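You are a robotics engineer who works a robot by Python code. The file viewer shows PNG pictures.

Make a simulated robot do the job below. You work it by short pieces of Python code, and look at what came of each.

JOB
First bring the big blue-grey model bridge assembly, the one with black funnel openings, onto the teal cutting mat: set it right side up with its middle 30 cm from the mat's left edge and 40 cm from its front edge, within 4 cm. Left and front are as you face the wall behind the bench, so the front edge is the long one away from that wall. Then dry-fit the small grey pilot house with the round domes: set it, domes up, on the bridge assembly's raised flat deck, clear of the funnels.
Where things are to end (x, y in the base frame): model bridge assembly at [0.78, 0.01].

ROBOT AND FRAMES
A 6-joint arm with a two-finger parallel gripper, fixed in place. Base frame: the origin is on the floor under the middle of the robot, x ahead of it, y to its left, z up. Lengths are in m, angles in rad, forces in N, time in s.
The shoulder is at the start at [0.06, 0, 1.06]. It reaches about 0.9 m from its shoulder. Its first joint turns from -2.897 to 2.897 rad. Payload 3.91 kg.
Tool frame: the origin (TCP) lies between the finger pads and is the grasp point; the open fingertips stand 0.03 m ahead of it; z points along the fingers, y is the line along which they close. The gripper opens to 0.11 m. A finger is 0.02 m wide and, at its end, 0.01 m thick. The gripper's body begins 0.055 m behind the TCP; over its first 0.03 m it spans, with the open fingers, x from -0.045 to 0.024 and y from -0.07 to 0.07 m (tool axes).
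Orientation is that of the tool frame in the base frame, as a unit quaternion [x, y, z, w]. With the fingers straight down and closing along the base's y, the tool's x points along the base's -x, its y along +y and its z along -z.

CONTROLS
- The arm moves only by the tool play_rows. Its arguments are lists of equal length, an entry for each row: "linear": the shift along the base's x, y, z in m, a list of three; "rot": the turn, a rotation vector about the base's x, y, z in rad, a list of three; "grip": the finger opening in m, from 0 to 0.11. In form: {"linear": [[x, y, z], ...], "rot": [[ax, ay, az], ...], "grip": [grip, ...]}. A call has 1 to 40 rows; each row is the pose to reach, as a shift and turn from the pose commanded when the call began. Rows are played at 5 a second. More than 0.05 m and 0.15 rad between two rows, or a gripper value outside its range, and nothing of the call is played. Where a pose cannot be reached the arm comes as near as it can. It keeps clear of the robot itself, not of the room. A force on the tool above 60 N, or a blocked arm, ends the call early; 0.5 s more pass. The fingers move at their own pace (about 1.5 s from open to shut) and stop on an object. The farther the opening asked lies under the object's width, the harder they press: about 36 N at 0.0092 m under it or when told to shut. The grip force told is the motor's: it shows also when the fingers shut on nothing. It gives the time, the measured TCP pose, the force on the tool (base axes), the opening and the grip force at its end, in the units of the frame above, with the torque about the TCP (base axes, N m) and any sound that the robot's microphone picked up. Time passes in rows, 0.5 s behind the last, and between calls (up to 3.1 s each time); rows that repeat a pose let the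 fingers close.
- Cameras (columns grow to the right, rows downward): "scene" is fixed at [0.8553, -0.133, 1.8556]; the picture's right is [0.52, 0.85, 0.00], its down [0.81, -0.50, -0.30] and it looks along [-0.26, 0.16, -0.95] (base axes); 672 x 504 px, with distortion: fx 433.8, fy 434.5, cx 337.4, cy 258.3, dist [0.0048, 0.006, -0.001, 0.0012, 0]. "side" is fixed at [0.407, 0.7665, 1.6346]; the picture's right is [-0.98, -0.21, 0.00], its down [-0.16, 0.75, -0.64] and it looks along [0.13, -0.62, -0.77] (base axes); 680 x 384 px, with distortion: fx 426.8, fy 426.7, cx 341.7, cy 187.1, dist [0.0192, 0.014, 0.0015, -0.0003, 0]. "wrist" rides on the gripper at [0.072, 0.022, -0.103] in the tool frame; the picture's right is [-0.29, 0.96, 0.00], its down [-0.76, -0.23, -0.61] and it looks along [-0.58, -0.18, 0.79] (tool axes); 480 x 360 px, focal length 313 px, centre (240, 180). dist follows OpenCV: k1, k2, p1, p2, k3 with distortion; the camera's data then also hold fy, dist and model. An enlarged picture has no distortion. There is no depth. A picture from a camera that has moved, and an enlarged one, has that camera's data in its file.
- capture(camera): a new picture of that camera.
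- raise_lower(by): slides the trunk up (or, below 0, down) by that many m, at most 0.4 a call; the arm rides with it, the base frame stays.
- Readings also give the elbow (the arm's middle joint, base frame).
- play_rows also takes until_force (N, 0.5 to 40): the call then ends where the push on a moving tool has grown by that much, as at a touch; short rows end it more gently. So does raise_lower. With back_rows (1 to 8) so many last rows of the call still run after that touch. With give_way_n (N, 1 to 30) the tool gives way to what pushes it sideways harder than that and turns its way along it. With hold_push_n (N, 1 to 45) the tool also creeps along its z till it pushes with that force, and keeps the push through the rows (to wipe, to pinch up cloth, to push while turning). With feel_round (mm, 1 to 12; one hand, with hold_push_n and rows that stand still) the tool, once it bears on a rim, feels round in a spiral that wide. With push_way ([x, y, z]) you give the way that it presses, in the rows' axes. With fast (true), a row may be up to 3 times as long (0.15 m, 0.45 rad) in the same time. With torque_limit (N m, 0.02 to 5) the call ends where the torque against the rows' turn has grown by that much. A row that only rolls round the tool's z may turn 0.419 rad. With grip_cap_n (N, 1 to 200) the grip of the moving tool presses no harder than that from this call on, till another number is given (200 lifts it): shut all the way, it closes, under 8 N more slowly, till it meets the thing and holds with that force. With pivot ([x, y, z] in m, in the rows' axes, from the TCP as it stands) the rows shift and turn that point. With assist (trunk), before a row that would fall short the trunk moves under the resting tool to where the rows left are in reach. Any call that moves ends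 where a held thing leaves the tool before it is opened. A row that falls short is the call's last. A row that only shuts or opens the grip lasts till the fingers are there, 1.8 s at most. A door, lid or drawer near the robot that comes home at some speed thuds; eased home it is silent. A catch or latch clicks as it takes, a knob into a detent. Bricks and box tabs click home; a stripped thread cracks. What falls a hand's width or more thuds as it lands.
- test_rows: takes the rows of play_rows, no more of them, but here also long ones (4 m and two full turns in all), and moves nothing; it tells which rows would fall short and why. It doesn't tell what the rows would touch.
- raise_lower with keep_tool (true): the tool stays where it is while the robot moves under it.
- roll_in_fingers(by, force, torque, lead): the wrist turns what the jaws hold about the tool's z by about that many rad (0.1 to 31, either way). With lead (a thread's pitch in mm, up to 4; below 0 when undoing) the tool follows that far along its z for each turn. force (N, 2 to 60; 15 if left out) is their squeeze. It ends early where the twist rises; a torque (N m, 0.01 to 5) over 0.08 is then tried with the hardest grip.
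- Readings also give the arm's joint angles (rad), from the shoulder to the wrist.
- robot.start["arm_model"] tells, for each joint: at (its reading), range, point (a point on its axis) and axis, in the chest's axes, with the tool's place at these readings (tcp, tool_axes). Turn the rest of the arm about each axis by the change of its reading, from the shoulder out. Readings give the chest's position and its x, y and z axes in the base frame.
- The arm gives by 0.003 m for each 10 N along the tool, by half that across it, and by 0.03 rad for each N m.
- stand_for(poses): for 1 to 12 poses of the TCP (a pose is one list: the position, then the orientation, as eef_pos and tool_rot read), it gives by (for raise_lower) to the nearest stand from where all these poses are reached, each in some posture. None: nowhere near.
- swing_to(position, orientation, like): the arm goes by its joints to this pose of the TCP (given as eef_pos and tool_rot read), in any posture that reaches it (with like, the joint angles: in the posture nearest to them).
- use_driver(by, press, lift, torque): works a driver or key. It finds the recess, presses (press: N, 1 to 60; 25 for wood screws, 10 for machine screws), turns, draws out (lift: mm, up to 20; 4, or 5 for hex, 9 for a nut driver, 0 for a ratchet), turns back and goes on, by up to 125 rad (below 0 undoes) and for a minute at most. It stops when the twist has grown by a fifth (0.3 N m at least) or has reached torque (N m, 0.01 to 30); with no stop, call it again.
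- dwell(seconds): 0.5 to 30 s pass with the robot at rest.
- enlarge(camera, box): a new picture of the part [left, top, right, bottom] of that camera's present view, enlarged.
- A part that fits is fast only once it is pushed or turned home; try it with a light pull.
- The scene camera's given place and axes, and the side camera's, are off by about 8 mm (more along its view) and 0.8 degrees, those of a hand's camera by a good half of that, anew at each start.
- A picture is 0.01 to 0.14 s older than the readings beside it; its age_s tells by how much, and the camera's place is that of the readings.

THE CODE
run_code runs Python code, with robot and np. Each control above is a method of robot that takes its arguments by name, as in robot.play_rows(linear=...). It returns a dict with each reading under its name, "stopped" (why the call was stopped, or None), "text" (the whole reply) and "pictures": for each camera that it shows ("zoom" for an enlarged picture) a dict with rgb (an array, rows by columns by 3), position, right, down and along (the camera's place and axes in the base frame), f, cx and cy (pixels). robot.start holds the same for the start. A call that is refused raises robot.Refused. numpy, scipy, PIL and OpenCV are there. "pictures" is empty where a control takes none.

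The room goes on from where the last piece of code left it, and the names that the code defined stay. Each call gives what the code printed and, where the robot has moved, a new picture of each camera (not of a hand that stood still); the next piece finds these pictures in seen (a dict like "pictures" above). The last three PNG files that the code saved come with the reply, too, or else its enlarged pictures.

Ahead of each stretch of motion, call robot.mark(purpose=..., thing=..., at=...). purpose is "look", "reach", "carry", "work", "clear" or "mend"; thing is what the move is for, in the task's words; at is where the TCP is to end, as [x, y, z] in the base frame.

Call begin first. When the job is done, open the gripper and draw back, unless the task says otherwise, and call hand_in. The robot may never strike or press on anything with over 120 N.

Request:
begin()

```text
The code runs in /workdir/runs/start0.
t: 0.0
eef_pos: [0.2681, 0.3861, 1.0102]
tool_rot: [0.0, 1.0, -0.001, 0.0]
force: [0.1, 0.3, 0.2]
wrist_torque: [0.01, -0.02, -0.01]
grip_width: 0.1099
gripper_force: 0.0
joint angles: [-1.077, 0.508, 0.0, 1.525, 0.0, 1.107, 1.077]
elbow: [0.1327, 0.1351, 1.3947]
trunk travel left (down, up): [-0.5, 0.09]
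chest position: [-0.0009, 0.001, 1.0598]
chest axes: [[1.0, -0.0002, -0.0002], [0.0002, 1.0, -0.0013], [0.0002, 0.0013, 1.0]]
at 0 s; pictures: scene, wrist, side
```

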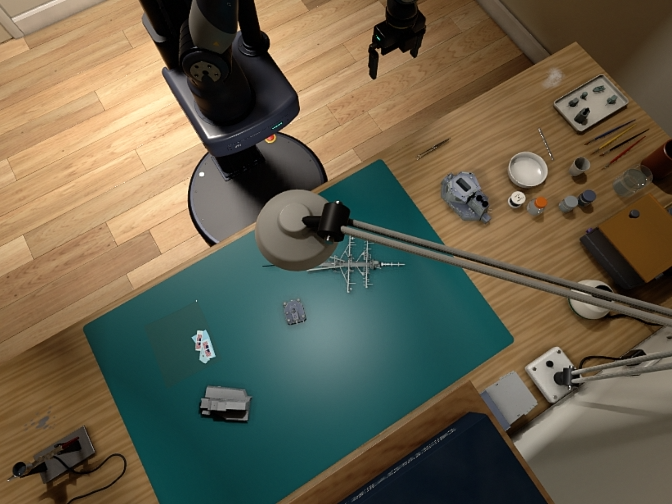

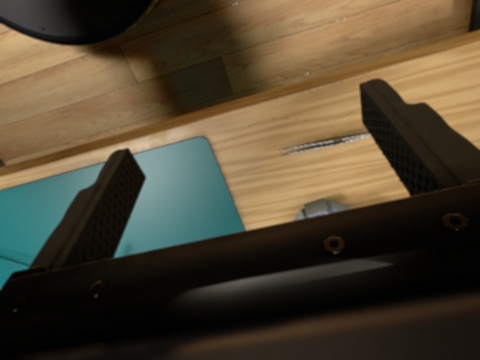

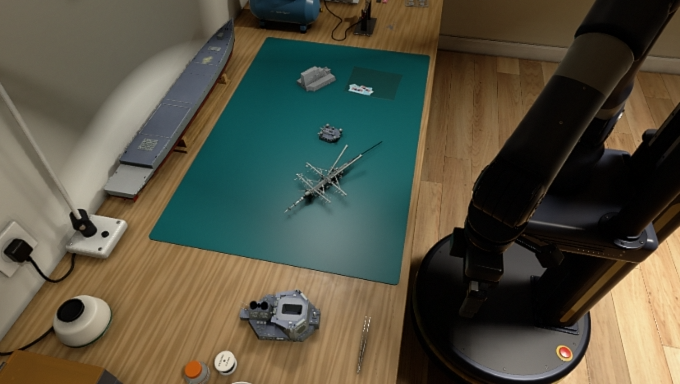

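```python
from PIL import Image
import cv2, json
print({k:(v if k!='pictures' else None) for k,v in robot.start.items() if k!='text'})
P0=robot.start['pictures']
for c in P0: print(c,{k:v for k,v in P0[c].items() if k!='rgb'})
def sv(p,name): Image.fromarray(np.asarray(p['rgb']).astype(np.uint8)).save(name)
Z={}
def zoom(cam,box,name):
    r=robot.enlarge(camera=cam,box=box); p=r['pictures']['zoom']; Z[name]=p; sv(p,name+'.png'); print(name,p['rgb'].shape,{k:v for k,v in p.items() if k!='rgb'}); return p
zoom('scene',[420,155,520,240],'sc_bridge')
zoom('side',[225,275,335,355],'sd_bridge')
zoom('scene',[255,280,335,345],'sc_pilot')
```

```text
{'stopped': None, 't': 0.0, 'eef_pos': [0.2681, 0.3861, 1.0102], 'tool_rot': [0.0, 1.0, -0.001, 0.0], 'force': [0.1, 0.3, 0.2], 'wrist_torque': [0.01, -0.02, -0.01], 'grip_width': 0.1099, 'gripper_force': 0.0, 'joint angles': [-1.077, 0.508, 0.0, 1.525, 0.0, 1.107, 1.077], 'elbow': [0.1327, 0.1351, 1.3947], 'trunk travel left (down, up)': [-0.5, 0.09], 'chest position': [-0.0009, 0.001, 1.0598], 'chest axes': [[1.0, -0.0002, -0.0002], [0.0002, 1.0, -0.0013], [0.0002, 0.0013, 1.0]], 'pictures': None, 'arm_model': {'at': [-1.07687, 0.50789, 0.0, 1.52612, 0.0, 1.10741, 1.07704], 'range': [[-2.86234, 2.86234], [-1.46608, 2.05949], [0.0, 0.0], [0.03491, 2.6529], [-2.86234, 2.86234], [-2.00713, 2.00713], [-3.00197, 3.00197]], 'point': [[0.0598, -0.0012, -0.1655], [0.0598, -0.0014, 0.0002], [0.085, 0.0452, 0.0956], [0.1312, 0.131, 0.333], [0.1705, 0.204, 0.2582], [0.2674, 0.3841, 0.1564], [0.2674, 0.3842, 0.0864]], 'axis': [[0.0002, 0.0013, -1.0], [-0.8805, 0.474, 0.0005], [0.0, 0.0, 0.0], [-0.8805, 0.474, 0.0005], [0.4242, 0.7883, -0.4457], [-0.8805, 0.474, 0.0004], [0.0003, 0.0015, -1.0]], 'slides': [False, False, False, False, False,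 False, False], 'tcp': [0.2675, 0.3844, -0.0486], 'tool_axes': [[-1.0, 0.0001, -0.0003], [0.0001, 1.0, 0.0015], [0.0003, 0.0015, -1.0]]}}
scene {'position': array([ 0.8553, -0.133 ,  1.8556]), 'right': array([0.5203, 0.854 , 0.    ]), 'down': array([ 0.8141, -0.496 , -0.3019]), 'along': array([-0.2578,  0.1571, -0.9533]), 'f': 433.8, 'cx': 337.4, 'cy': 258.3, 'fy': 434.5, 'dist': array([ 0.0048,  0.006 , -0.001 ,  0.0012,  0.    ]), 'model': 'radial', 'age_s': 0.04}
wrist {'position': array([0.196 , 0.4082, 1.1122]), 'right': array([ 0.2893,  0.9573, -0.0013]), 'down': array([ 0.7603, -0.2289,  0.6079]), 'along': array([ 0.5815, -0.1769, -0.7941]), 'f': 313.3, 'cx': 240.0, 'cy': 180.0, 'age_s': 0.043}
side {'position': array([0.407 , 0.7665, 1.6346]), 'right': array([-0.9775, -0.2109,  0.    ]), 'down': array([-0.1627,  0.7541, -0.6362]), 'along': array([ 0.1342, -0.6219, -0.7715]), 'f': 426.8, 'cx': 341.7, 'cy': 187.1, 'fy': 426.7, 'dist': array([ 0.0192,  0.014 ,  0.0015, -0.0003,  0.    ]), 'model': 'radial', 'age_s': 0.067}
sc_bridge (506, 672, 3) {'position': array([ 0.8553, -0.133 ,  1.8556]), 'right': array([0.5203, 0.854 , 0.    ]), 'down': array([ 0.8141, -0.496 , -0.3019]), 'along': array([-0.2578,  0.1571, -0.9533]), 'f': 2587.4, 'cx': -453.0, 'cy': 613.7, 'age_s': 0.04}
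sd_bridge (385, 680, 3) {'position': array([0.407 , 0.7665, 1.6346]), 'right': array([-0.9775, -0.2109,  0.    ]), 'down': array([-0.1627,  0.7541, -0.6362]), 'along': array([ 0.1342, -0.6219, -0.7715]), 'f': 2065.1, 'cx': 637.4, 'cy': -423.8, 'age_s': 0.067}
sc_pilot (506, 672, 3) {'position': array([ 0.8553, -0.133 ,  1.8556]), 'right': array([0.5203, 0.854 , 0.    ]), 'down': array([ 0.8141, -0.496 , -0.3019]), 'along': array([-0.2578,  0.1571, -0.9533]), 'f': 3375.0, 'cx': 666.0, 'cy': -168.7, 'age_s': 0.04}
at 0 s; pictures: sc_bridge.png, sd_bridge.png, sc_pilot.png
```

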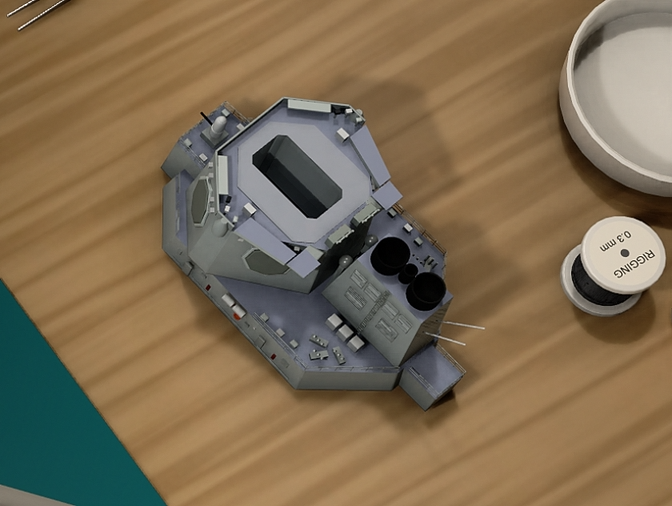

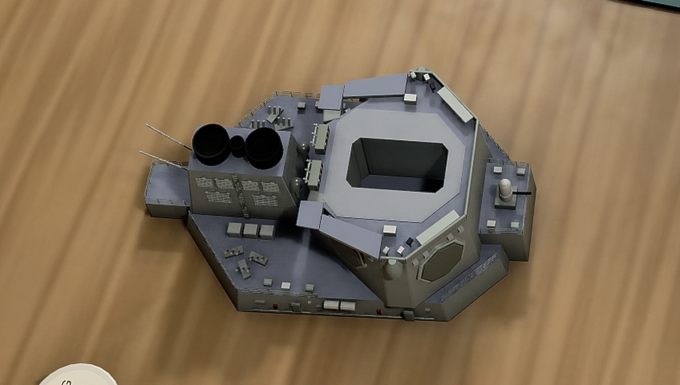

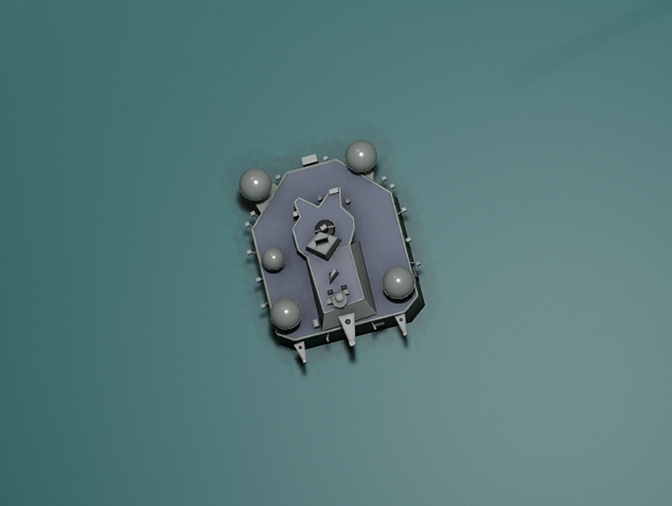

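```python
zoom('side',[300,110,360,155],'sd_pilot')
zoom('side',[270,125,400,225],'sd_mast')
zoom('scene',[240,170,440,320],'sc_mast')
```

```text
sd_pilot (385, 680, 3) {'position': array([0.407 , 0.7665, 1.6346]), 'right': array([-0.9775, -0.2109,  0.    ]), 'down': array([-0.1627,  0.7541, -0.6362]), 'along': array([ 0.1342, -0.6219, -0.7715]), 'f': 3645.8, 'cx': 440.0, 'cy': 659.1, 'age_s': 0.067}
sd_mast (385, 680, 3) {'position': array([0.407 , 0.7665, 1.6346]), 'right': array([-0.9775, -0.2109,  0.    ]), 'down': array([-0.1627,  0.7541, -0.6362]), 'along': array([ 0.1342, -0.6219, -0.7715]), 'f': 1643.6, 'cx': 365.6, 'cy': 239.0, 'age_s': 0.067}
sc_mast (506, 672, 3) {'position': array([ 0.8553, -0.133 ,  1.8556]), 'right': array([0.5203, 0.854 , 0.    ]), 'down': array([ 0.8141, -0.496 , -0.3019]), 'along': array([-0.2578,  0.1571, -0.9533]), 'f': 1457.4, 'cx': 327.5, 'cy': 297.2, 'age_s': 0.04}
at 0 s; pictures: sd_pilot.png, sd_mast.png, sc_mast.png
```

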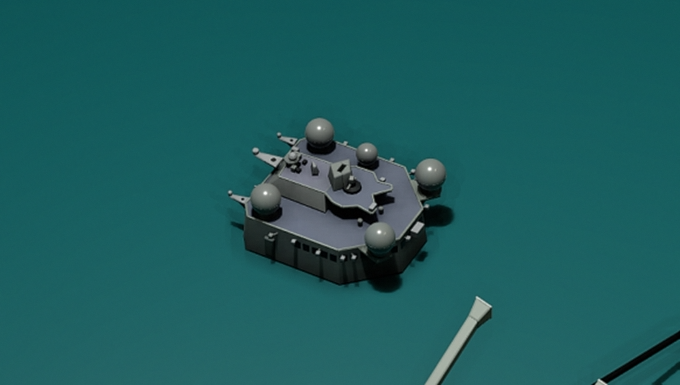

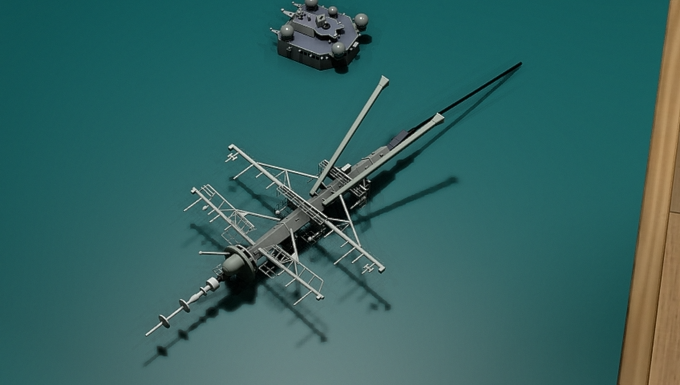

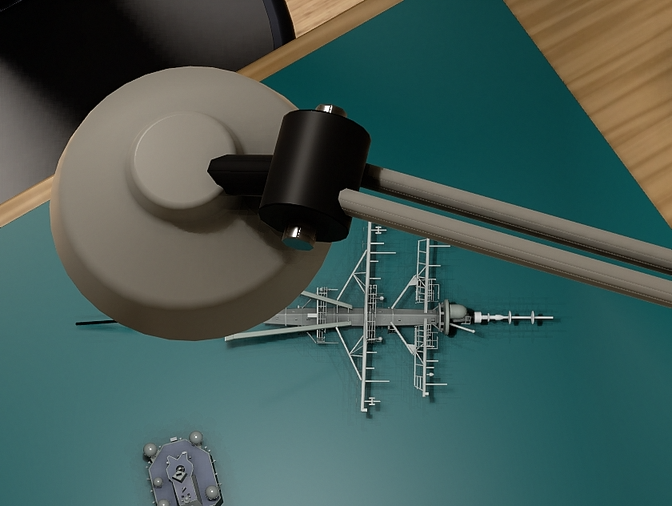

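```python
zoom('scene',[336,126,672,378],'sc_r')
zoom('scene',[60,250,400,504],'sc_l')
zoom('side',[0,0,340,384],'sd_l')
```

```text
sc_r (506, 672, 3) {'position': array([ 0.8553, -0.133 ,  1.8556]), 'right': array([0.5203, 0.854 , 0.    ]), 'down': array([ 0.8141, -0.496 , -0.3019]), 'along': array([-0.2578,  0.1571, -0.9533]), 'f': 872.0, 'cx': 3.7, 'cy': 265.1, 'age_s': 0.04}
sc_l (506, 672, 3) {'position': array([ 0.8553, -0.133 ,  1.8556]), 'right': array([0.5203, 0.854 , 0.    ]), 'down': array([ 0.8141, -0.496 , -0.3019]), 'along': array([-0.2578,  0.1571, -0.9533]), 'f': 858.1, 'cx': 548.2, 'cy': 18.3, 'age_s': 0.04}
sd_l (385, 680, 3) {'position': array([0.407 , 0.7665, 1.6346]), 'right': array([-0.9775, -0.2109,  0.    ]), 'down': array([-0.1627,  0.7541, -0.6362]), 'along': array([ 0.1342, -0.6219, -0.7715]), 'f': 429.7, 'cx': 349.6, 'cy': 187.9, 'age_s': 0.067}
at 0 s; pictures: sc_r.png, sc_l.png, sd_l.png
```

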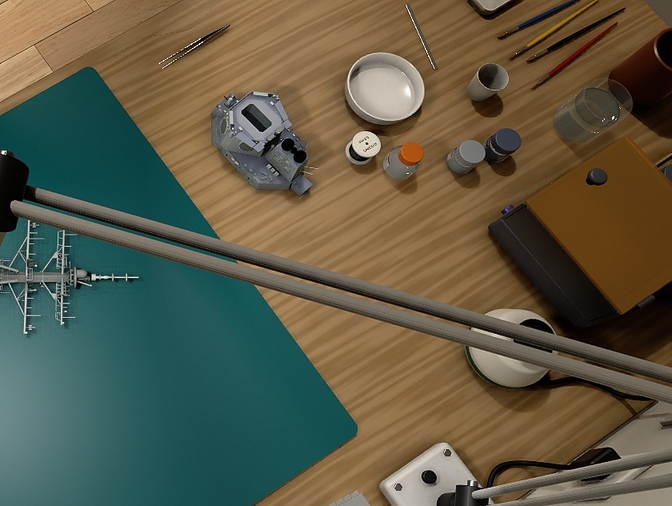

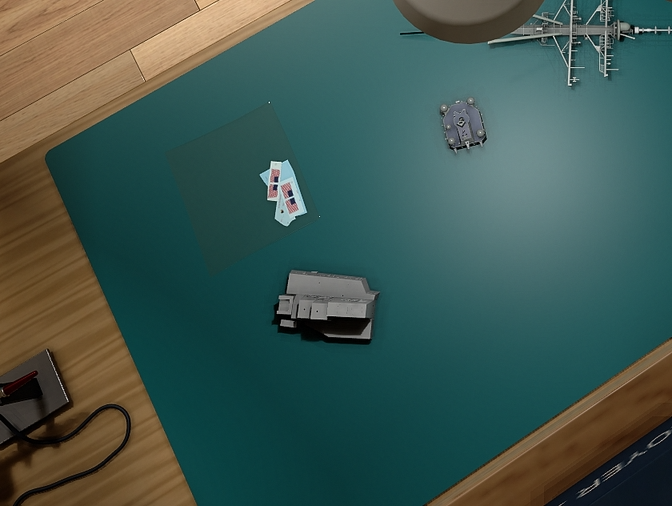

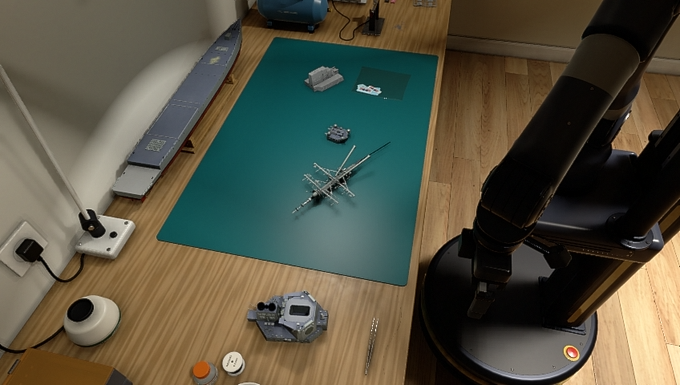

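```python
def ray(p,uv):
    u,v=uv
    fx=p['f']; fy=p.get('fy',fx)
    if 'dist' in p:
        K=np.array([[fx,0,p['cx']],[0,fy,p['cy']],[0,0,1]])
        x,y=cv2.undistortPoints(np.array([[[u,v]]],float),K,np.array(p['dist']))[0,0]
    else: x,y=(u-p['cx'])/fx,(v-p['cy'])/fy
    d=np.array(p['along'])+x*np.array(p['right'])+y*np.array(p['down'])
    return np.array(p['position'],float),d/np.linalg.norm(d)
def tri(*obs):
    A=np.zeros((3,3));b=np.zeros(3);R=[]
    for p,uv in obs:
        o,d=ray(p,uv);M=np.eye(3)-np.outer(d,d);A+=M;b+=M@o;R.append((o,M))
    X=np.linalg.solve(A,b)
    return X,[float(np.linalg.norm(M@(X-o))) for o,M in R]
def onz(p,uv,z):
    o,d=ray(p,uv);return o+d*(z-o[2])/d[2]
def proj(p,X):
    X=np.array(X,float)-p['position']; x,y,z=X@p['right'],X@p['down'],X@p['along']
    x/=z;y/=z
    if 'dist' in p:
        k1,k2,p1,p2,k3=p['dist'];r2=x*x+y*y;k=1+k1*r2+k2*r2*r2
        x,y=x*k+2*p1*x*y+p2*(r2+2*x*x),y*k+p1*(r2+2*y*y)+2*p2*x*y
    return np.array([p['cx']+p['f']*x,p['cy']+p.get('fy',p['f'])*y])
np.set_printoptions(precision=4,suppress=True)
sc,sd=P0['scene'],P0['side']
for n,a,b in [('FL',(382,157),(398.5,285)),('BL',(515,342),(148,238)),('FR',(82,326),(430,55))]:
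    print(n,*tri((sc,a),(sd,b)))
B1,B2=Z['sc_bridge'],Z['sd_bridge']
for n,a,b in [('fun1',(390,255),(264,146)),('fun2',(426,290),(211,143)),('funm',(408,273),(237,146)),('ciws',(221,121),(505,184)),('ant1',(485,328),(139,151)),('ant2',(466,344),(146,124)),('box1',(343,133),(389,229)),('box2',(250,209),(410,98))]:
    print(n,*tri((B1,a),(B2,b)))
H1,H2=Z['sc_pilot'],Z['sd_pilot']
for n,a,b in [('d1',(255,184),(430,174)),('d2',(361,156),(380,238)),('d3',(399,282),(266,198)),('d4',(286,314),(319,132)),('d5',(274,259),(367,153))]:
    print(n,*tri((H1,a),(H2,b)))
zoom('scene',[362,142,402,172],'c1');zoom('scene',[492,326,532,356],'c2');zoom('scene',[66,311,106,341],'c3')
```

```text
FL [0.3727 0.3126 0.766 ] [0.0035392764853473292, 0.0035392764853471766]
BL [0.9785 0.3135 0.7597] [0.0029697265603081586, 0.002969726560308041]
FR [ 0.3799 -0.5936  0.7653] [0.0009215199639950663, 0.0009215199639950894]
fun1 [0.6312 0.4416 0.821 ] [0.004843211378608915, 0.004843211378609149]
fun2 [0.653  0.445  0.8212] [0.0050156572560337625, 0.005015657256033644]
funm [0.6422 0.4436 0.8203] [0.005015682036880383, 0.005015682036880431]
ciws [0.5326 0.4278 0.7996] [0.004653554709129081, 0.004653554709129109]
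ant1 [0.6807 0.4553 0.8224] [0.004802979603306976, 0.004802979603307158]
ant2 [0.6823 0.4435 0.8224] [0.0046292698108673265, 0.004629269810867518]
box1 [0.5712 0.4627 0.8158] [0.005024097805147064, 0.005024097805147194]
box2 [0.5794 0.4053 0.8145] [0.004684938945493172, 0.004684938945493055]
d1 [ 0.601  -0.1304  0.7828] [0.0030666137699460567, 0.0030666137699460272]
d2 [ 0.6108 -0.0966  0.7825] [0.003086353903423349, 0.0030863539034232325]
d3 [ 0.6527 -0.1066  0.7831] [0.002956890938030021, 0.002956890938029966]
d4 [ 0.6428 -0.1425  0.783 ] [0.002957455936356003, 0.0029574559363559115]
d5 [ 0.6249 -0.1372  0.7815] [0.0027571550596751275, 0.0027571550596749805]
c1 (506, 672, 3) {'position': array([ 0.8553, -0.133 ,  1.8556]), 'right': array([0.5203, 0.854 , 0.    ]), 'down': array([ 0.8141, -0.496 , -0.3019]), 'along': array([-0.2578,  0.1571, -0.9533]), 'f': 6792.9, 'cx': -361.1, 'cy': 1834.8, 'age_s': 0.04}
c2 (506, 672, 3) {'position': array([ 0.8553, -0.133 ,  1.8556]), 'right': array([0.5203, 0.854 , 0.    ]), 'down': array([ 0.8141, -0.496 , -0.3019]), 'along': array([-0.2578,  0.1571, -0.9533]), 'f': 6792.9, 'cx': -2391.1, 'cy': -1039.5, 'age_s': 0.04}
c3 (506, 672, 3) {'position': array([ 0.8553, -0.133 ,  1.8556]), 'right': array([0.5203, 0.854 , 0.    ]), 'down': array([ 0.8141, -0.496 , -0.3019]), 'along': array([-0.2578,  0.1571, -0.9533]), 'f': 6792.9, 'cx': 4272.5, 'cy': -807.1, 'age_s': 0.04}
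at 0 s; pictures: c1.png, c2.png, c3.png
```

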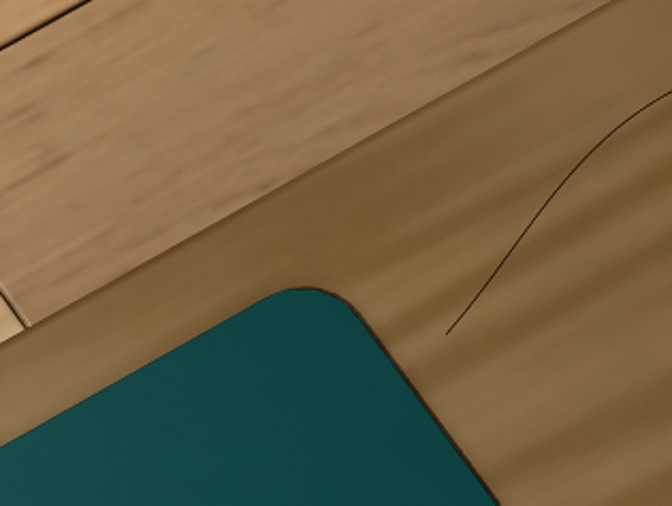

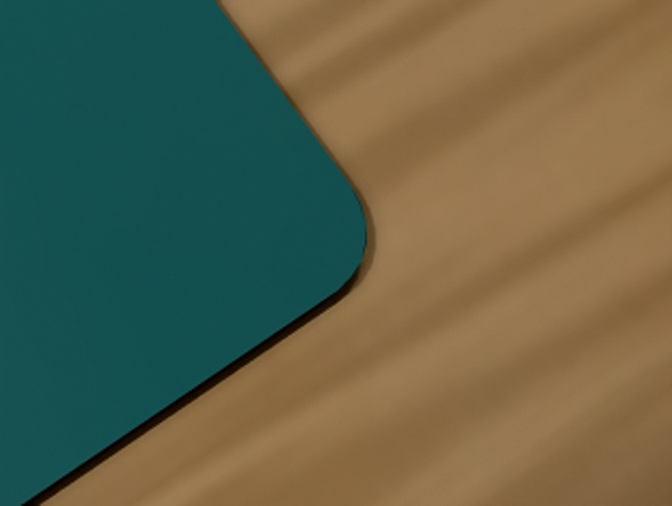

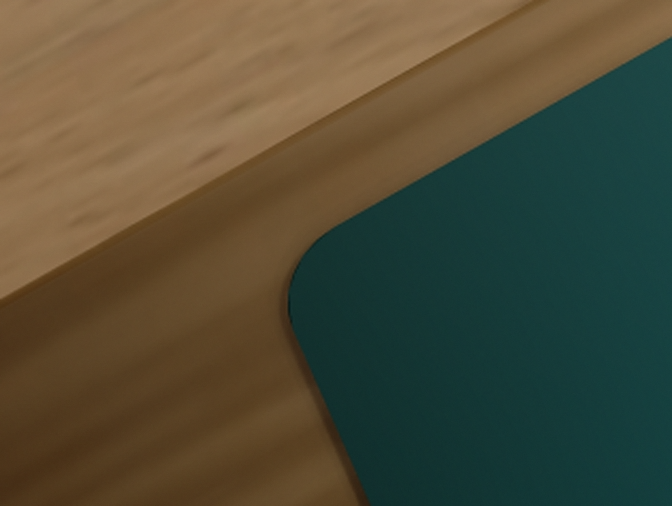

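```python
def crop(p,box,s,name,grid=20,gam=1.0,pts=None):
    im=np.asarray(p['rgb']).astype(np.uint8)
    l,t,r,b=box
    c=im[t:b,l:r]
    c=(255*(c/255.)**gam).astype(np.uint8)
    c=cv2.resize(c,None,fx=s,fy=s,interpolation=cv2.INTER_CUBIC).copy()
    if grid:
        for u in range((l//grid+1)*grid,r,grid):
            x=int((u-l+.5)*s); cv2.line(c,(x,0),(x,8),(255,255,0),1); cv2.putText(c,str(u),(x-12,20),0,0.35,(255,255,0),1)
        for v in range((t//grid+1)*grid,b,grid):
            y=int((v-t+.5)*s); cv2.line(c,(0,y),(8,y),(255,255,0),1); cv2.putText(c,str(v),(10,y+4),0,0.35,(255,255,0),1)
    if pts is not None:
        for q in pts:
            cv2.circle(c,(int((q[0]-l+.5)*s),int((q[1]-t+.5)*s)),3,(255,0,0),-1)
    Image.fromarray(c).save(name)
zoom('side',[232,282,328,346],'sd_bridge2')
crop(B1,(150,85,500,420),3,'a.png',gam=0.75)
crop(Z['sd_bridge2'],(60,20,620,380),2,'b.png',gam=0.7)
```

```text
sd_bridge2 (385, 680, 3) {'position': array([0.407 , 0.7665, 1.6346]), 'right': array([-0.9775, -0.2109,  0.    ]), 'down': array([-0.1627,  0.7541, -0.6362]), 'along': array([ 0.1342, -0.6219, -0.7715]), 'f': 2580.6, 'cx': 711.7, 'cy': -571.8, 'age_s': 0.067}
at 0 s; pictures: sd_bridge2.png, a.png, b.png
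```

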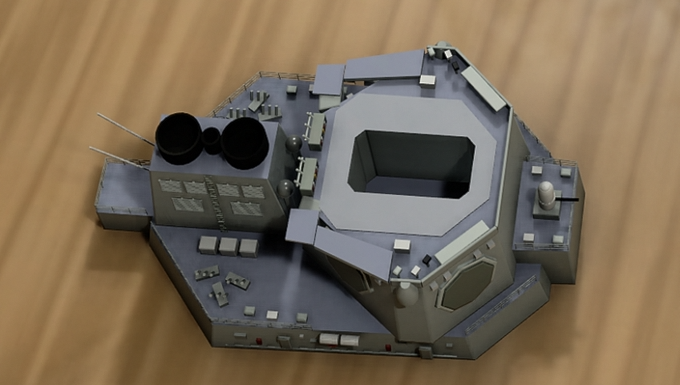

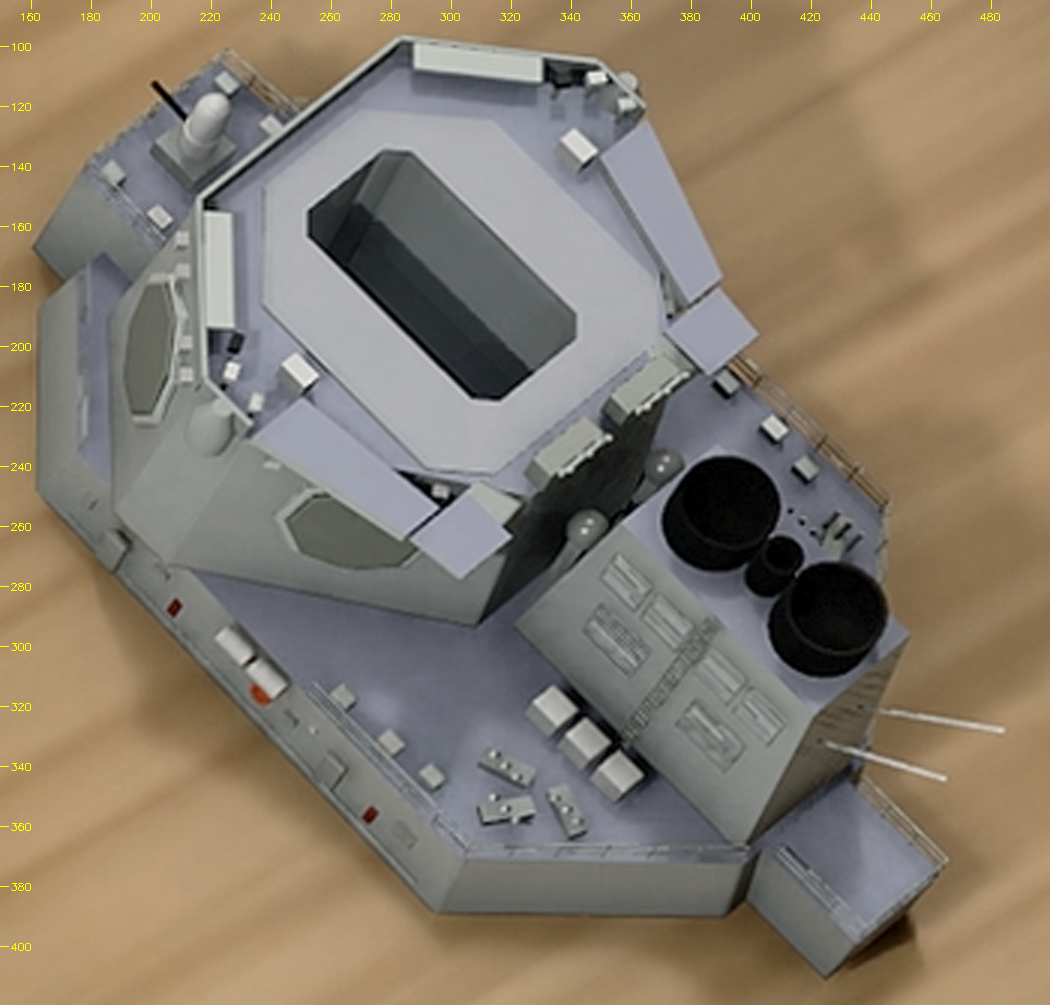

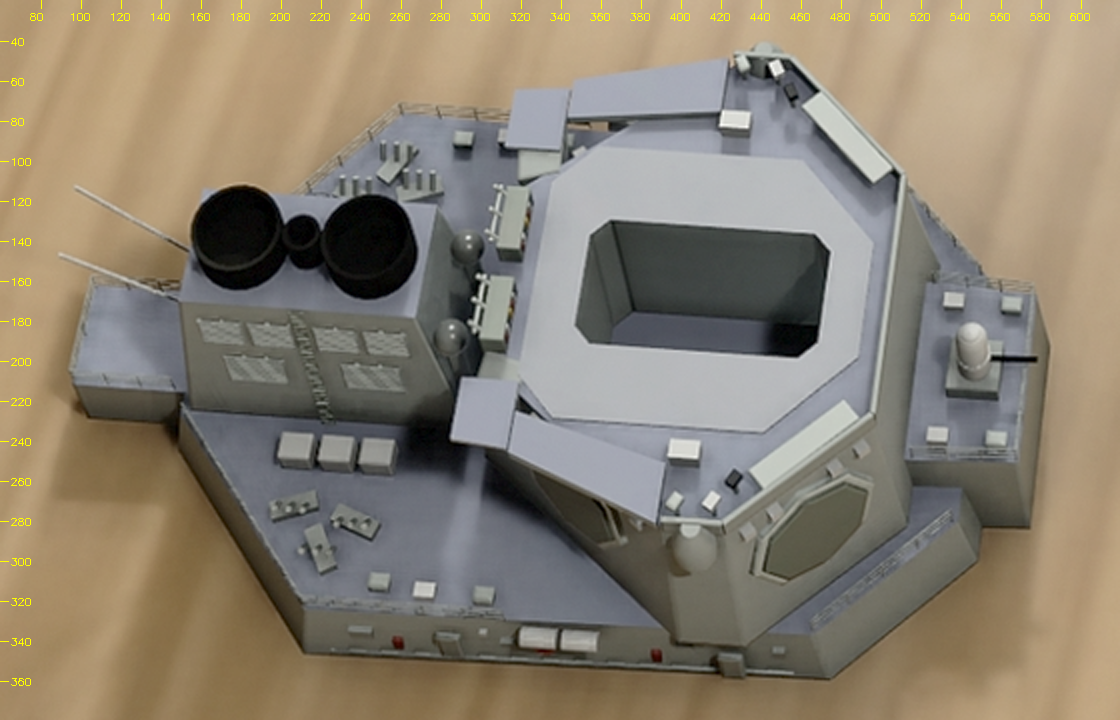

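```python
from scipy.optimize import least_squares
from scipy.spatial.transform import Rotation as Rot
B2=Z['sd_bridge2']
fa=lambda x,y:(150+x/3-.5,85+y/3-.5)
fb=lambda x,y:(60+x/2-.5,20+y/2-.5)
C={'boxL':((578,146),(684,448)),'boxR':((299,371),(735,119)),'ciws':((213,103),(972,334)),'gun':((155,84),(1036,358)),
'antL':((1003,730),(60,255)),'antR':((945,778),(76,187)),
'dFLi':((362,111),(857,357)),'dFLo':((494,122),(765,431)),'dALo':((660,281),(553,418)),'dFRi':((266,187),(873,243)),'dFRo':((264,302),(803,160)),'dARo':((425,467),(598,146)),'dARi':((490,472),(553,181)),
'h1':((386,150),(817,342)),'h2':((410,151),(800,357)),'h3':((576,316),(588,343)),'h4':((577,336),(575,326)),'h5':((500,399),(591,236)),'h6':((476,399),(611,220)),'h7':((308,233),(815,234)),'h8':((309,211),(830,251)),
'wL1':((759,334),(451,441)),'wL2':((707,374),(461,378)),'wR1':((460,578),(514,90)),'wR2':((511,538),(506,149)),
'wL3':((648,122),(657,523)),'wR3':((249,440),(727,60)),
'fAL':((909,635),(181,303)),'fAR':((815,707),(204,190)),'fFR':((623,520),(436,205)),
'pL':((943,866),(73,384)),'pR':((866,935),(90,287)),'bAR':((470,858),(400,113)),
'wallL':((402,38),(874,414)),'wallR':((200,199),(903,173)),'tipL':((643,103),(661,521)),'tipR':((250,425),(736,54)),
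'cb1':((227,83),(996,436)),'cb2':((114,173),(1011,302)),'cb3':((160,215),(954,298)),
'db1':((774,427),(424,589)),'db2':((805,467),(379,580)),'db3':((431,775),(463,137))}
OBS=[]  # (name, camkey, picture, uv)
for n,(a,b) in C.items():
    OBS+= [(n,'scene',B1,fa(*a)),(n,'side',B2,fb(*b))]
for n,a,b in [('d1',(255,184),(430,174)),('d2',(361,156),(380,238)),('d3',(399,282),(266,198)),('d4',(286,314),(319,132)),('d5',(274,259),(367,153))]:
    OBS+=[(n,'scene',H1,a),(n,'side',H2,b)]
M1,M2=Z['sc_mast'],Z['sd_mast']
for n,a,b in [('m1',(554,318),(146,335)),('m2',(76,323),(521,63)),('m3',(225,339),(385,78))]:
    OBS+=[(n,'scene',M1,a),(n,'side',M2,b)]
zoom('scene',[350,0,450,90],'g1');zoom('side',[440,225,530,325],'g2')
zoom('wrist',[150,60,400,250],'g3')
```

```text
g1 (506, 672, 3) {'position': array([ 0.8553, -0.133 ,  1.8556]), 'right': array([0.5203, 0.854 , 0.    ]), 'down': array([ 0.8141, -0.496 , -0.3019]), 'along': array([-0.2578,  0.1571, -0.9533]), 'f': 2457.1, 'cx': -16.7, 'cy': 1454.2, 'age_s': 0.04}
g2 (385, 680, 3) {'position': array([0.407 , 0.7665, 1.6346]), 'right': array([-0.9775, -0.2109,  0.    ]), 'down': array([-0.1627,  0.7541, -0.6362]), 'along': array([ 0.1342, -0.6219, -0.7715]), 'f': 1647.6, 'cx': -211.1, 'cy': -145.2, 'age_s': 0.067}
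g3 (360, 480, 3) {'position': array([0.196 , 0.4082, 1.1122]), 'right': array([ 0.2893,  0.9573, -0.0013]), 'down': array([ 0.7603, -0.2289,  0.6079]), 'along': array([ 0.5815, -0.1769, -0.7941]), 'f': 593.5, 'cx': 173.7, 'cy': 227.4, 'age_s': 0.043}
at 0 s; pictures: g1.png, g2.png, g3.png
```

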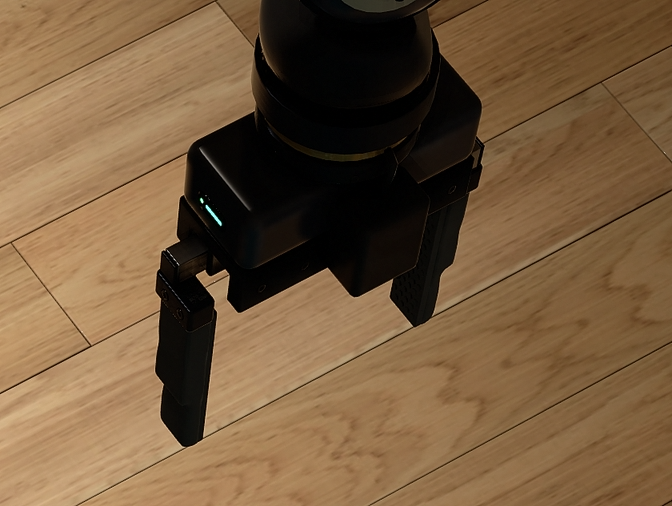

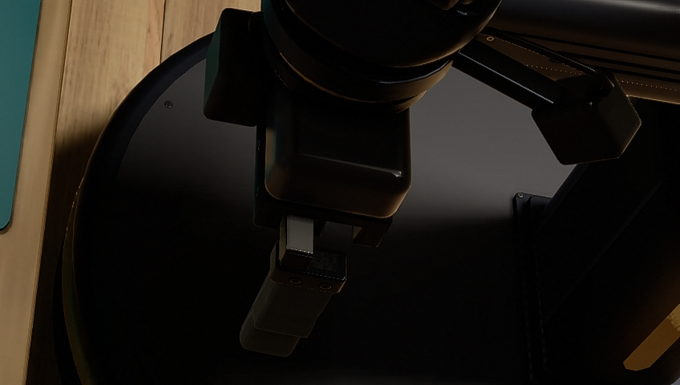

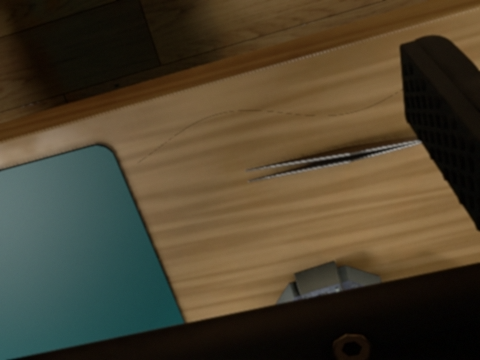

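```python
def tipcorners(pos,quat,w):
    R=Rot.from_quat(quat).as_matrix(); out={}
    for sy in(1,-1):
        for sx in(1,-1):
            for o in (0,1):
                out[(sy,sx,o)]=np.array(pos)+R@np.array([sx*.01,sy*(w/2+o*.01),.03])
    return out
T=tipcorners(robot.start['eef_pos'],robot.start['tool_rot'],.11)
for nm in('g1','g2'):
    print(nm,{k:proj(Z[nm],v).round(1).tolist() for k,v in T.items()})
print({k:proj(P0['wrist'],v).round(1).tolist() for k,v in T.items()})
crop(Z['g1'],(130,230,480,470),3,'a.png',gam=0.5,pts=[proj(Z['g1'],v) for v in T.values()])
crop(Z['g2'],(200,200,420,384),4,'b.png',gam=0.45,pts=[proj(Z['g2'],v) for v in T.values()])
crop(P0['wrist'],(60,50,460,260),3,'c.png',gam=0.6,pts=[proj(P0['wrist'],v) for v in T.values()])
```

```text
g1 {(1, 1, 0): [392.2, 300.3], (1, 1, 1): [411.0, 290.8], (1, -1, 0): [417.9, 332.1], (1, -1, 1): [436.8, 322.4], (-1, 1, 0): [181.4, 407.5], (-1, 1, 1): [161.9, 417.4], (-1, -1, 0): [206.6, 440.3], (-1, -1, 1): [187.0, 450.3]}
g2 {(1, 1, 0): [302.3, 322.7], (1, 1, 1): [301.9, 345.2], (1, -1, 0): [253.6, 313.1], (1, -1, 1): [252.8, 335.4], (-1, 1, 0): [306.5, 99.2], (-1, 1, 1): [306.9, 80.9], (-1, -1, 0): [262.2, 91.3], (-1, -1, 1): [262.9, 73.1]}
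{(1, 1, 0): [354.9, 85.9], (1, 1, 1): [378.9, 79.3], (1, -1, 0): [358.1, 125.8], (1, -1, 1): [380.2, 120.2], (-1, 1, 0): [127.0, 149.0], (-1, 1, 1): [109.1, 153.9], (-1, -1, 0): [145.8, 179.8], (-1, -1, 1): [128.9, 184.1]}
at 0 s; pictures: a.png, b.png, c.png
```

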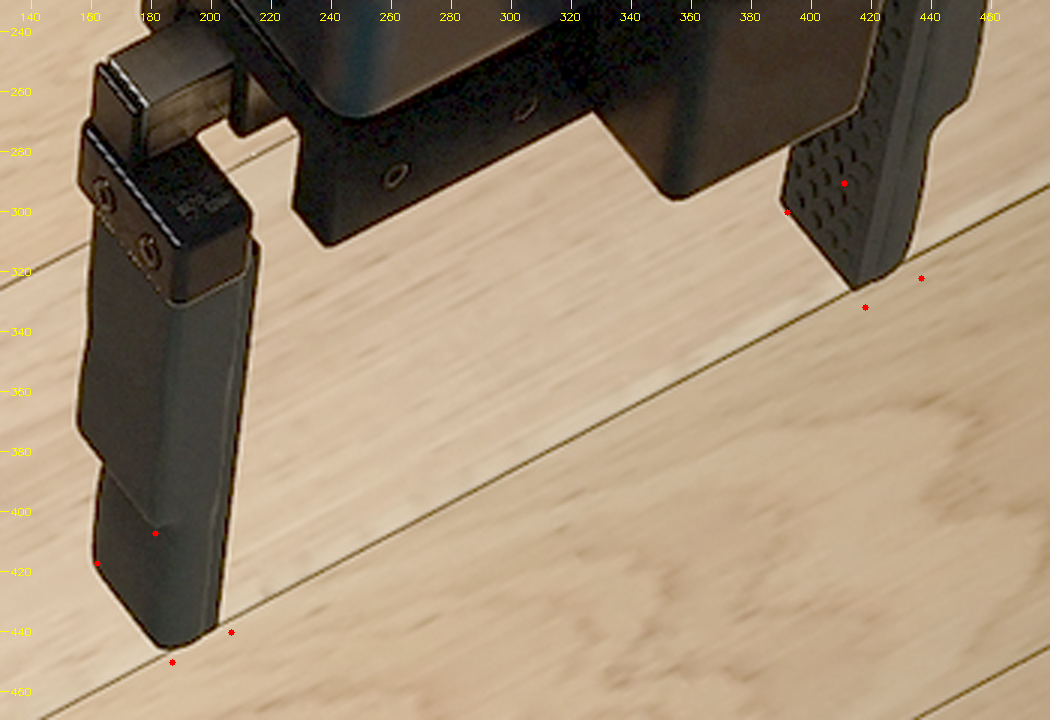

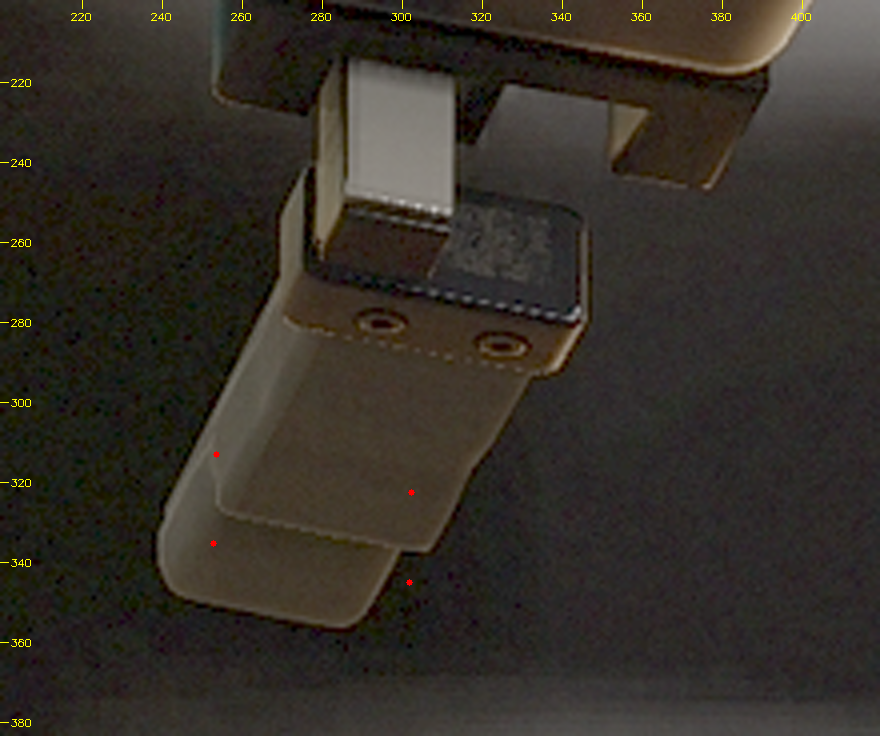

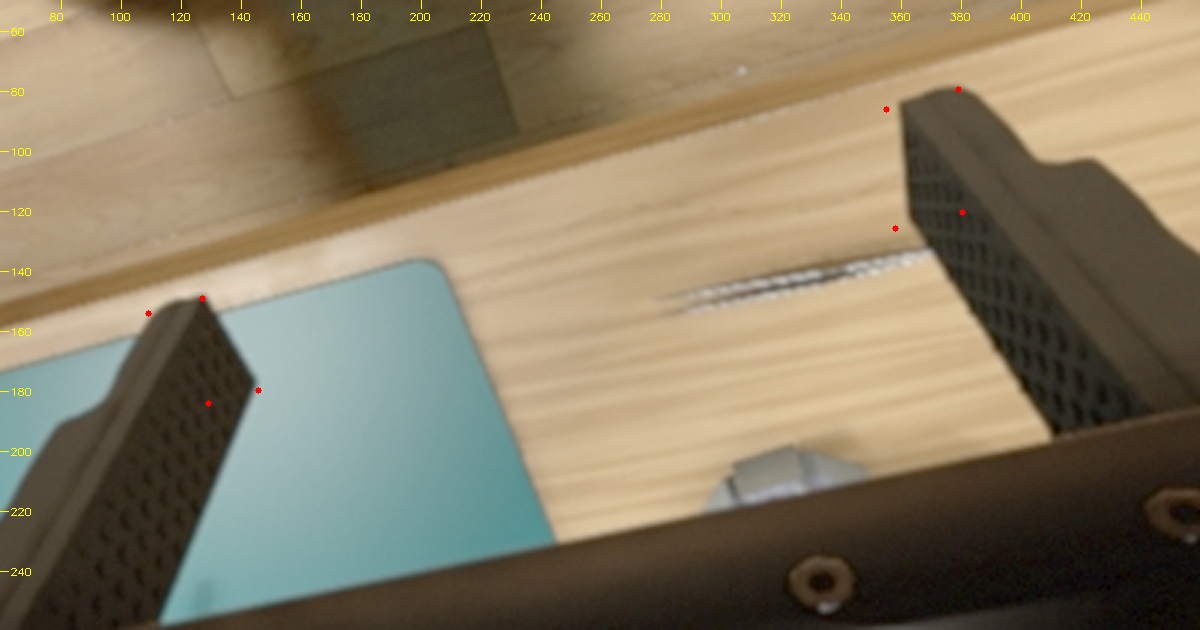

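```python
def matmask(p):
    im=np.asarray(p['rgb']).astype(float)
    return (im[...,1]-im[...,0])/(im[...,1]+im[...,0]+10)
def edgepts(p,a,b,n=25,w=5):
    from scipy.ndimage import map_coordinates
    m=matmask(p);a=np.array(a,float);b=np.array(b,float);d=(b-a)/np.linalg.norm(b-a);nn=np.array([-d[1],d[0]]);out=[]
    im=np.asarray(p['rgb']).astype(float); g=im[...,1]-im[...,0]
    for t in np.linspace(0,1,n):
        c=a+(b-a)*t; s=np.arange(-w,w+.01,.1); q=c[None]+s[:,None]*nn
        v=map_coordinates(g,[q[:,1],q[:,0]],order=1)
        lo,hi=v[:10].mean(),v[-10:].mean()
        if abs(lo-hi)<12: continue
        f=np.clip((v-lo)/(hi-lo),0,1); s0=w-f.sum()*.1
        out.append(c+s0*nn)
    return np.array(out)
wr=P0['wrist']
EDG=[('scene',sc,'L',edgepts(sc,(390,169),(438,235))),('scene',sc,'L',edgepts(sc,(470,280),(508,332))),
('scene',sc,'F',edgepts(sc,(92,321),(245,235))),('scene',sc,'F',edgepts(sc,(335,184),(372,162),10)),
('scene',sc,'R',edgepts(sc,(87,338),(155,495))),('scene',sc,'B',edgepts(sc,(505,347),(290,496))),
('side',sd,'L',edgepts(sd,(160,240),(390,283))),('side',sd,'F',edgepts(sd,(400,275),(429,62),w=3)),
('side',sd,'R',edgepts(sd,(275,38),(422,54))),('side',sd,'B',edgepts(sd,(153,230),(262,45),w=4)),
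('wrist',wr,'F',edgepts(wr,(140,152),(192,138),10)),('wrist',wr,'F',edgepts(wr,(5,190),(90,166),10)),('wrist',wr,'L',edgepts(wr,(212,148),(241,222),12))]
print([len(e[3]) for e in EDG])
def tcp_pt(r,loc): return np.array(r['eef_pos'])+Rot.from_quat(r['tool_rot']).apply(loc)
r0=robot.start
KN=[('scene',Z['g1'],(402.3,311.7),tcp_pt(r0,[0,.055,.03]),1.5),('scene',Z['g1'],(173,432),tcp_pt(r0,[0,-.064,.029]),2.5),
('side',Z['g2'],(265,352.5),tcp_pt(r0,[0,.065,.029]),2.5),
('wrist',wr,(361.6,102.7),tcp_pt(r0,[0,.055,.03]),1.5),('wrist',wr,(136.3,163),tcp_pt(r0,[0,-.055,.03]),1.5)]
CAMS=['scene','side','wrist']
def corr(p,d):
    # d: shift(3), rot(3) in the camera's own axes
    A=np.array([p['right'],p['down'],p['along']]).T
    A2=A@Rot.from_rotvec(d[3:]).as_matrix()
    q=dict(p);q['position']=np.array(p['position'])+A@d[:3];q['right'],q['down'],q['along']=A2.T
    return q
def BA(verbose=True):
    names=sorted({o[0] for o in OBS}); 
    X0=[tri(*[(o[2],o[3]) for o in OBS if o[0]==n])[0] for n in names]
    x0=np.r_[np.zeros(18),[.38,.31,0,.6,.9,.76],np.ravel(X0)]
    idx={n:i for i,n in enumerate(names)}
    def res(x):
        D=dict(zip(CAMS,x[:18].reshape(3,6)));mx,my,th,W,L,mz=x[18:24];X=x[24:].reshape(-1,3);r=[]
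        cache={}
        def cc(c,p):
            if id(p) not in cache: cache[id(p)]=corr(p,D[c])
            return cache[id(p)]
        for c in CAMS:
            k=.55 if c=='wrist' else 1
            r+=list(D[c][:3]/(np.array([.005,.005,.008])*k))+list(D[c][3:]/(.008*k))
        for n,c,p,uv in OBS: r+=list((proj(cc(c,p),X[idx[n]])-uv)/1.0)
        for c,p,uv,Xk,s in KN: r+=list((proj(cc(c,p),Xk)-uv)/s)
        ex=np.array([np.cos(th),np.sin(th)]);ey=np.array([-ex[1],ex[0]])
        for c,p,e,pts in EDG:
            q=cc(c,p)
            for uv in pts[::3]:
                w=onz(q,uv,mz)[:2]-[mx,my];a,b=w@ex,w@ey
                r.append({'F':a,'B':a-W,'L':b,'R':b+L}[e]/.0015)
        return np.array(r)
    s=least_squares(res,x0,loss='soft_l1',x_scale=.01)
    D=dict(zip(CAMS,s.x[:18].reshape(3,6)))
    if verbose:
        print('rms',np.sqrt(np.mean(s.fun**2)));print(D);print('mat',s.x[18:24])
        cov=np.linalg.inv(s.jac.T@s.jac);print('sd mat',np.sqrt(np.diag(cov))[18:24],'sd pt',np.sqrt(np.diag(cov))[24:27])
    return D,s.x[18:24],dict(zip(names,s.x[24:].reshape(-1,3)))
D,MAT,PT=BA()
for n in PT: print(n,PT[n])
```

```text
[25, 25, 25, 10, 25, 25, 25, 25, 25, 25, 10, 10, 12]
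rms 0.39379193868055096
{'scene': array([-0.0034, -0.0034, -0.0002, -0.0034,  0.0022,  0.0051]), 'side': array([ 0.0083, -0.0015,  0.0066,  0.0019, -0.0012,  0.0007]), 'wrist': array([-0.0008,  0.0006,  0.0032, -0.0028, -0.0006, -0.002 ])}
mat [0.3706 0.3075 0.0048 0.6035 0.9046 0.7641]
sd mat [0.0011 0.0009 0.0037 0.0034 0.0052 0.0018] sd pt [0.0023 0.0016 0.0016]
antL [0.6783 0.4505 0.8224]
antR [0.6799 0.4387 0.8226]
bAR [0.6448 0.3951 0.7766]
boxL [0.5692 0.4582 0.8167]
boxR [0.5772 0.4011 0.8163]
cb1 [0.5244 0.4348 0.7886]
cb2 [0.5278 0.4112 0.7883]
cb3 [0.5374 0.4127 0.7887]
ciws [0.5305 0.4238 0.8023]
d1 [ 0.5973 -0.1328  0.7842]
d2 [ 0.6072 -0.0991  0.7839]
d3 [ 0.649  -0.1094  0.7844]
d4 [ 0.639  -0.1452  0.7843]
d5 [ 0.6212 -0.1398  0.7828]
dALo [0.5923 0.4567 0.8136]
dARi [0.6046 0.417  0.8133]
dARo [0.599  0.4093 0.8134]
dFLi [0.5465 0.4361 0.8133]
dFLo [0.558  0.4515 0.8134]
dFRi [0.5491 0.4163 0.8133]
dFRo [0.5645 0.4047 0.8137]
db1 [0.6127 0.4765 0.7786]
db2 [0.6205 0.4766 0.7784]
db3 [0.6316 0.3977 0.7782]
fAL [0.6579 0.4517 0.816 ]
fAR [0.6604 0.4325 0.8173]
fFR [0.6217 0.4268 0.817 ]
gun [0.5204 0.4223 0.7941]
h1 [0.5536 0.4351 0.8135]
h2 [0.5556 0.4381 0.8134]
h3 [0.5905 0.443  0.8131]
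h4 [0.5934 0.4409 0.8137]
h5 [0.5956 0.4251 0.8134]
h6 [0.5933 0.4218 0.8135]
h7 [0.5589 0.417  0.8137]
h8 [0.5557 0.4193 0.8135]
m1 [0.67   0.1816 0.7832]
m2 [ 0.4749 -0.1326  0.7648]
m3 [ 0.5613 -0.0446  0.8163]
pL [0.6834 0.4548 0.777 ]
pR [0.6865 0.4378 0.7777]
tipL [0.569  0.4707 0.8173]
tipR [0.5804 0.3896 0.8164]
wL1 [0.6073 0.464  0.8138]
wL2 [0.6088 0.4535 0.814 ]
wL3 [0.5705 0.4704 0.8148]
wR1 [0.616  0.4027 0.8137]
wR2 [0.6144 0.4131 0.8131]
wR3 [0.5819 0.3897 0.8137]
wallL [0.5406 0.4463 0.817 ]
wallR [0.5467 0.4048 0.8171]
at 0 s; pictures: none, as the robot has not moved
```

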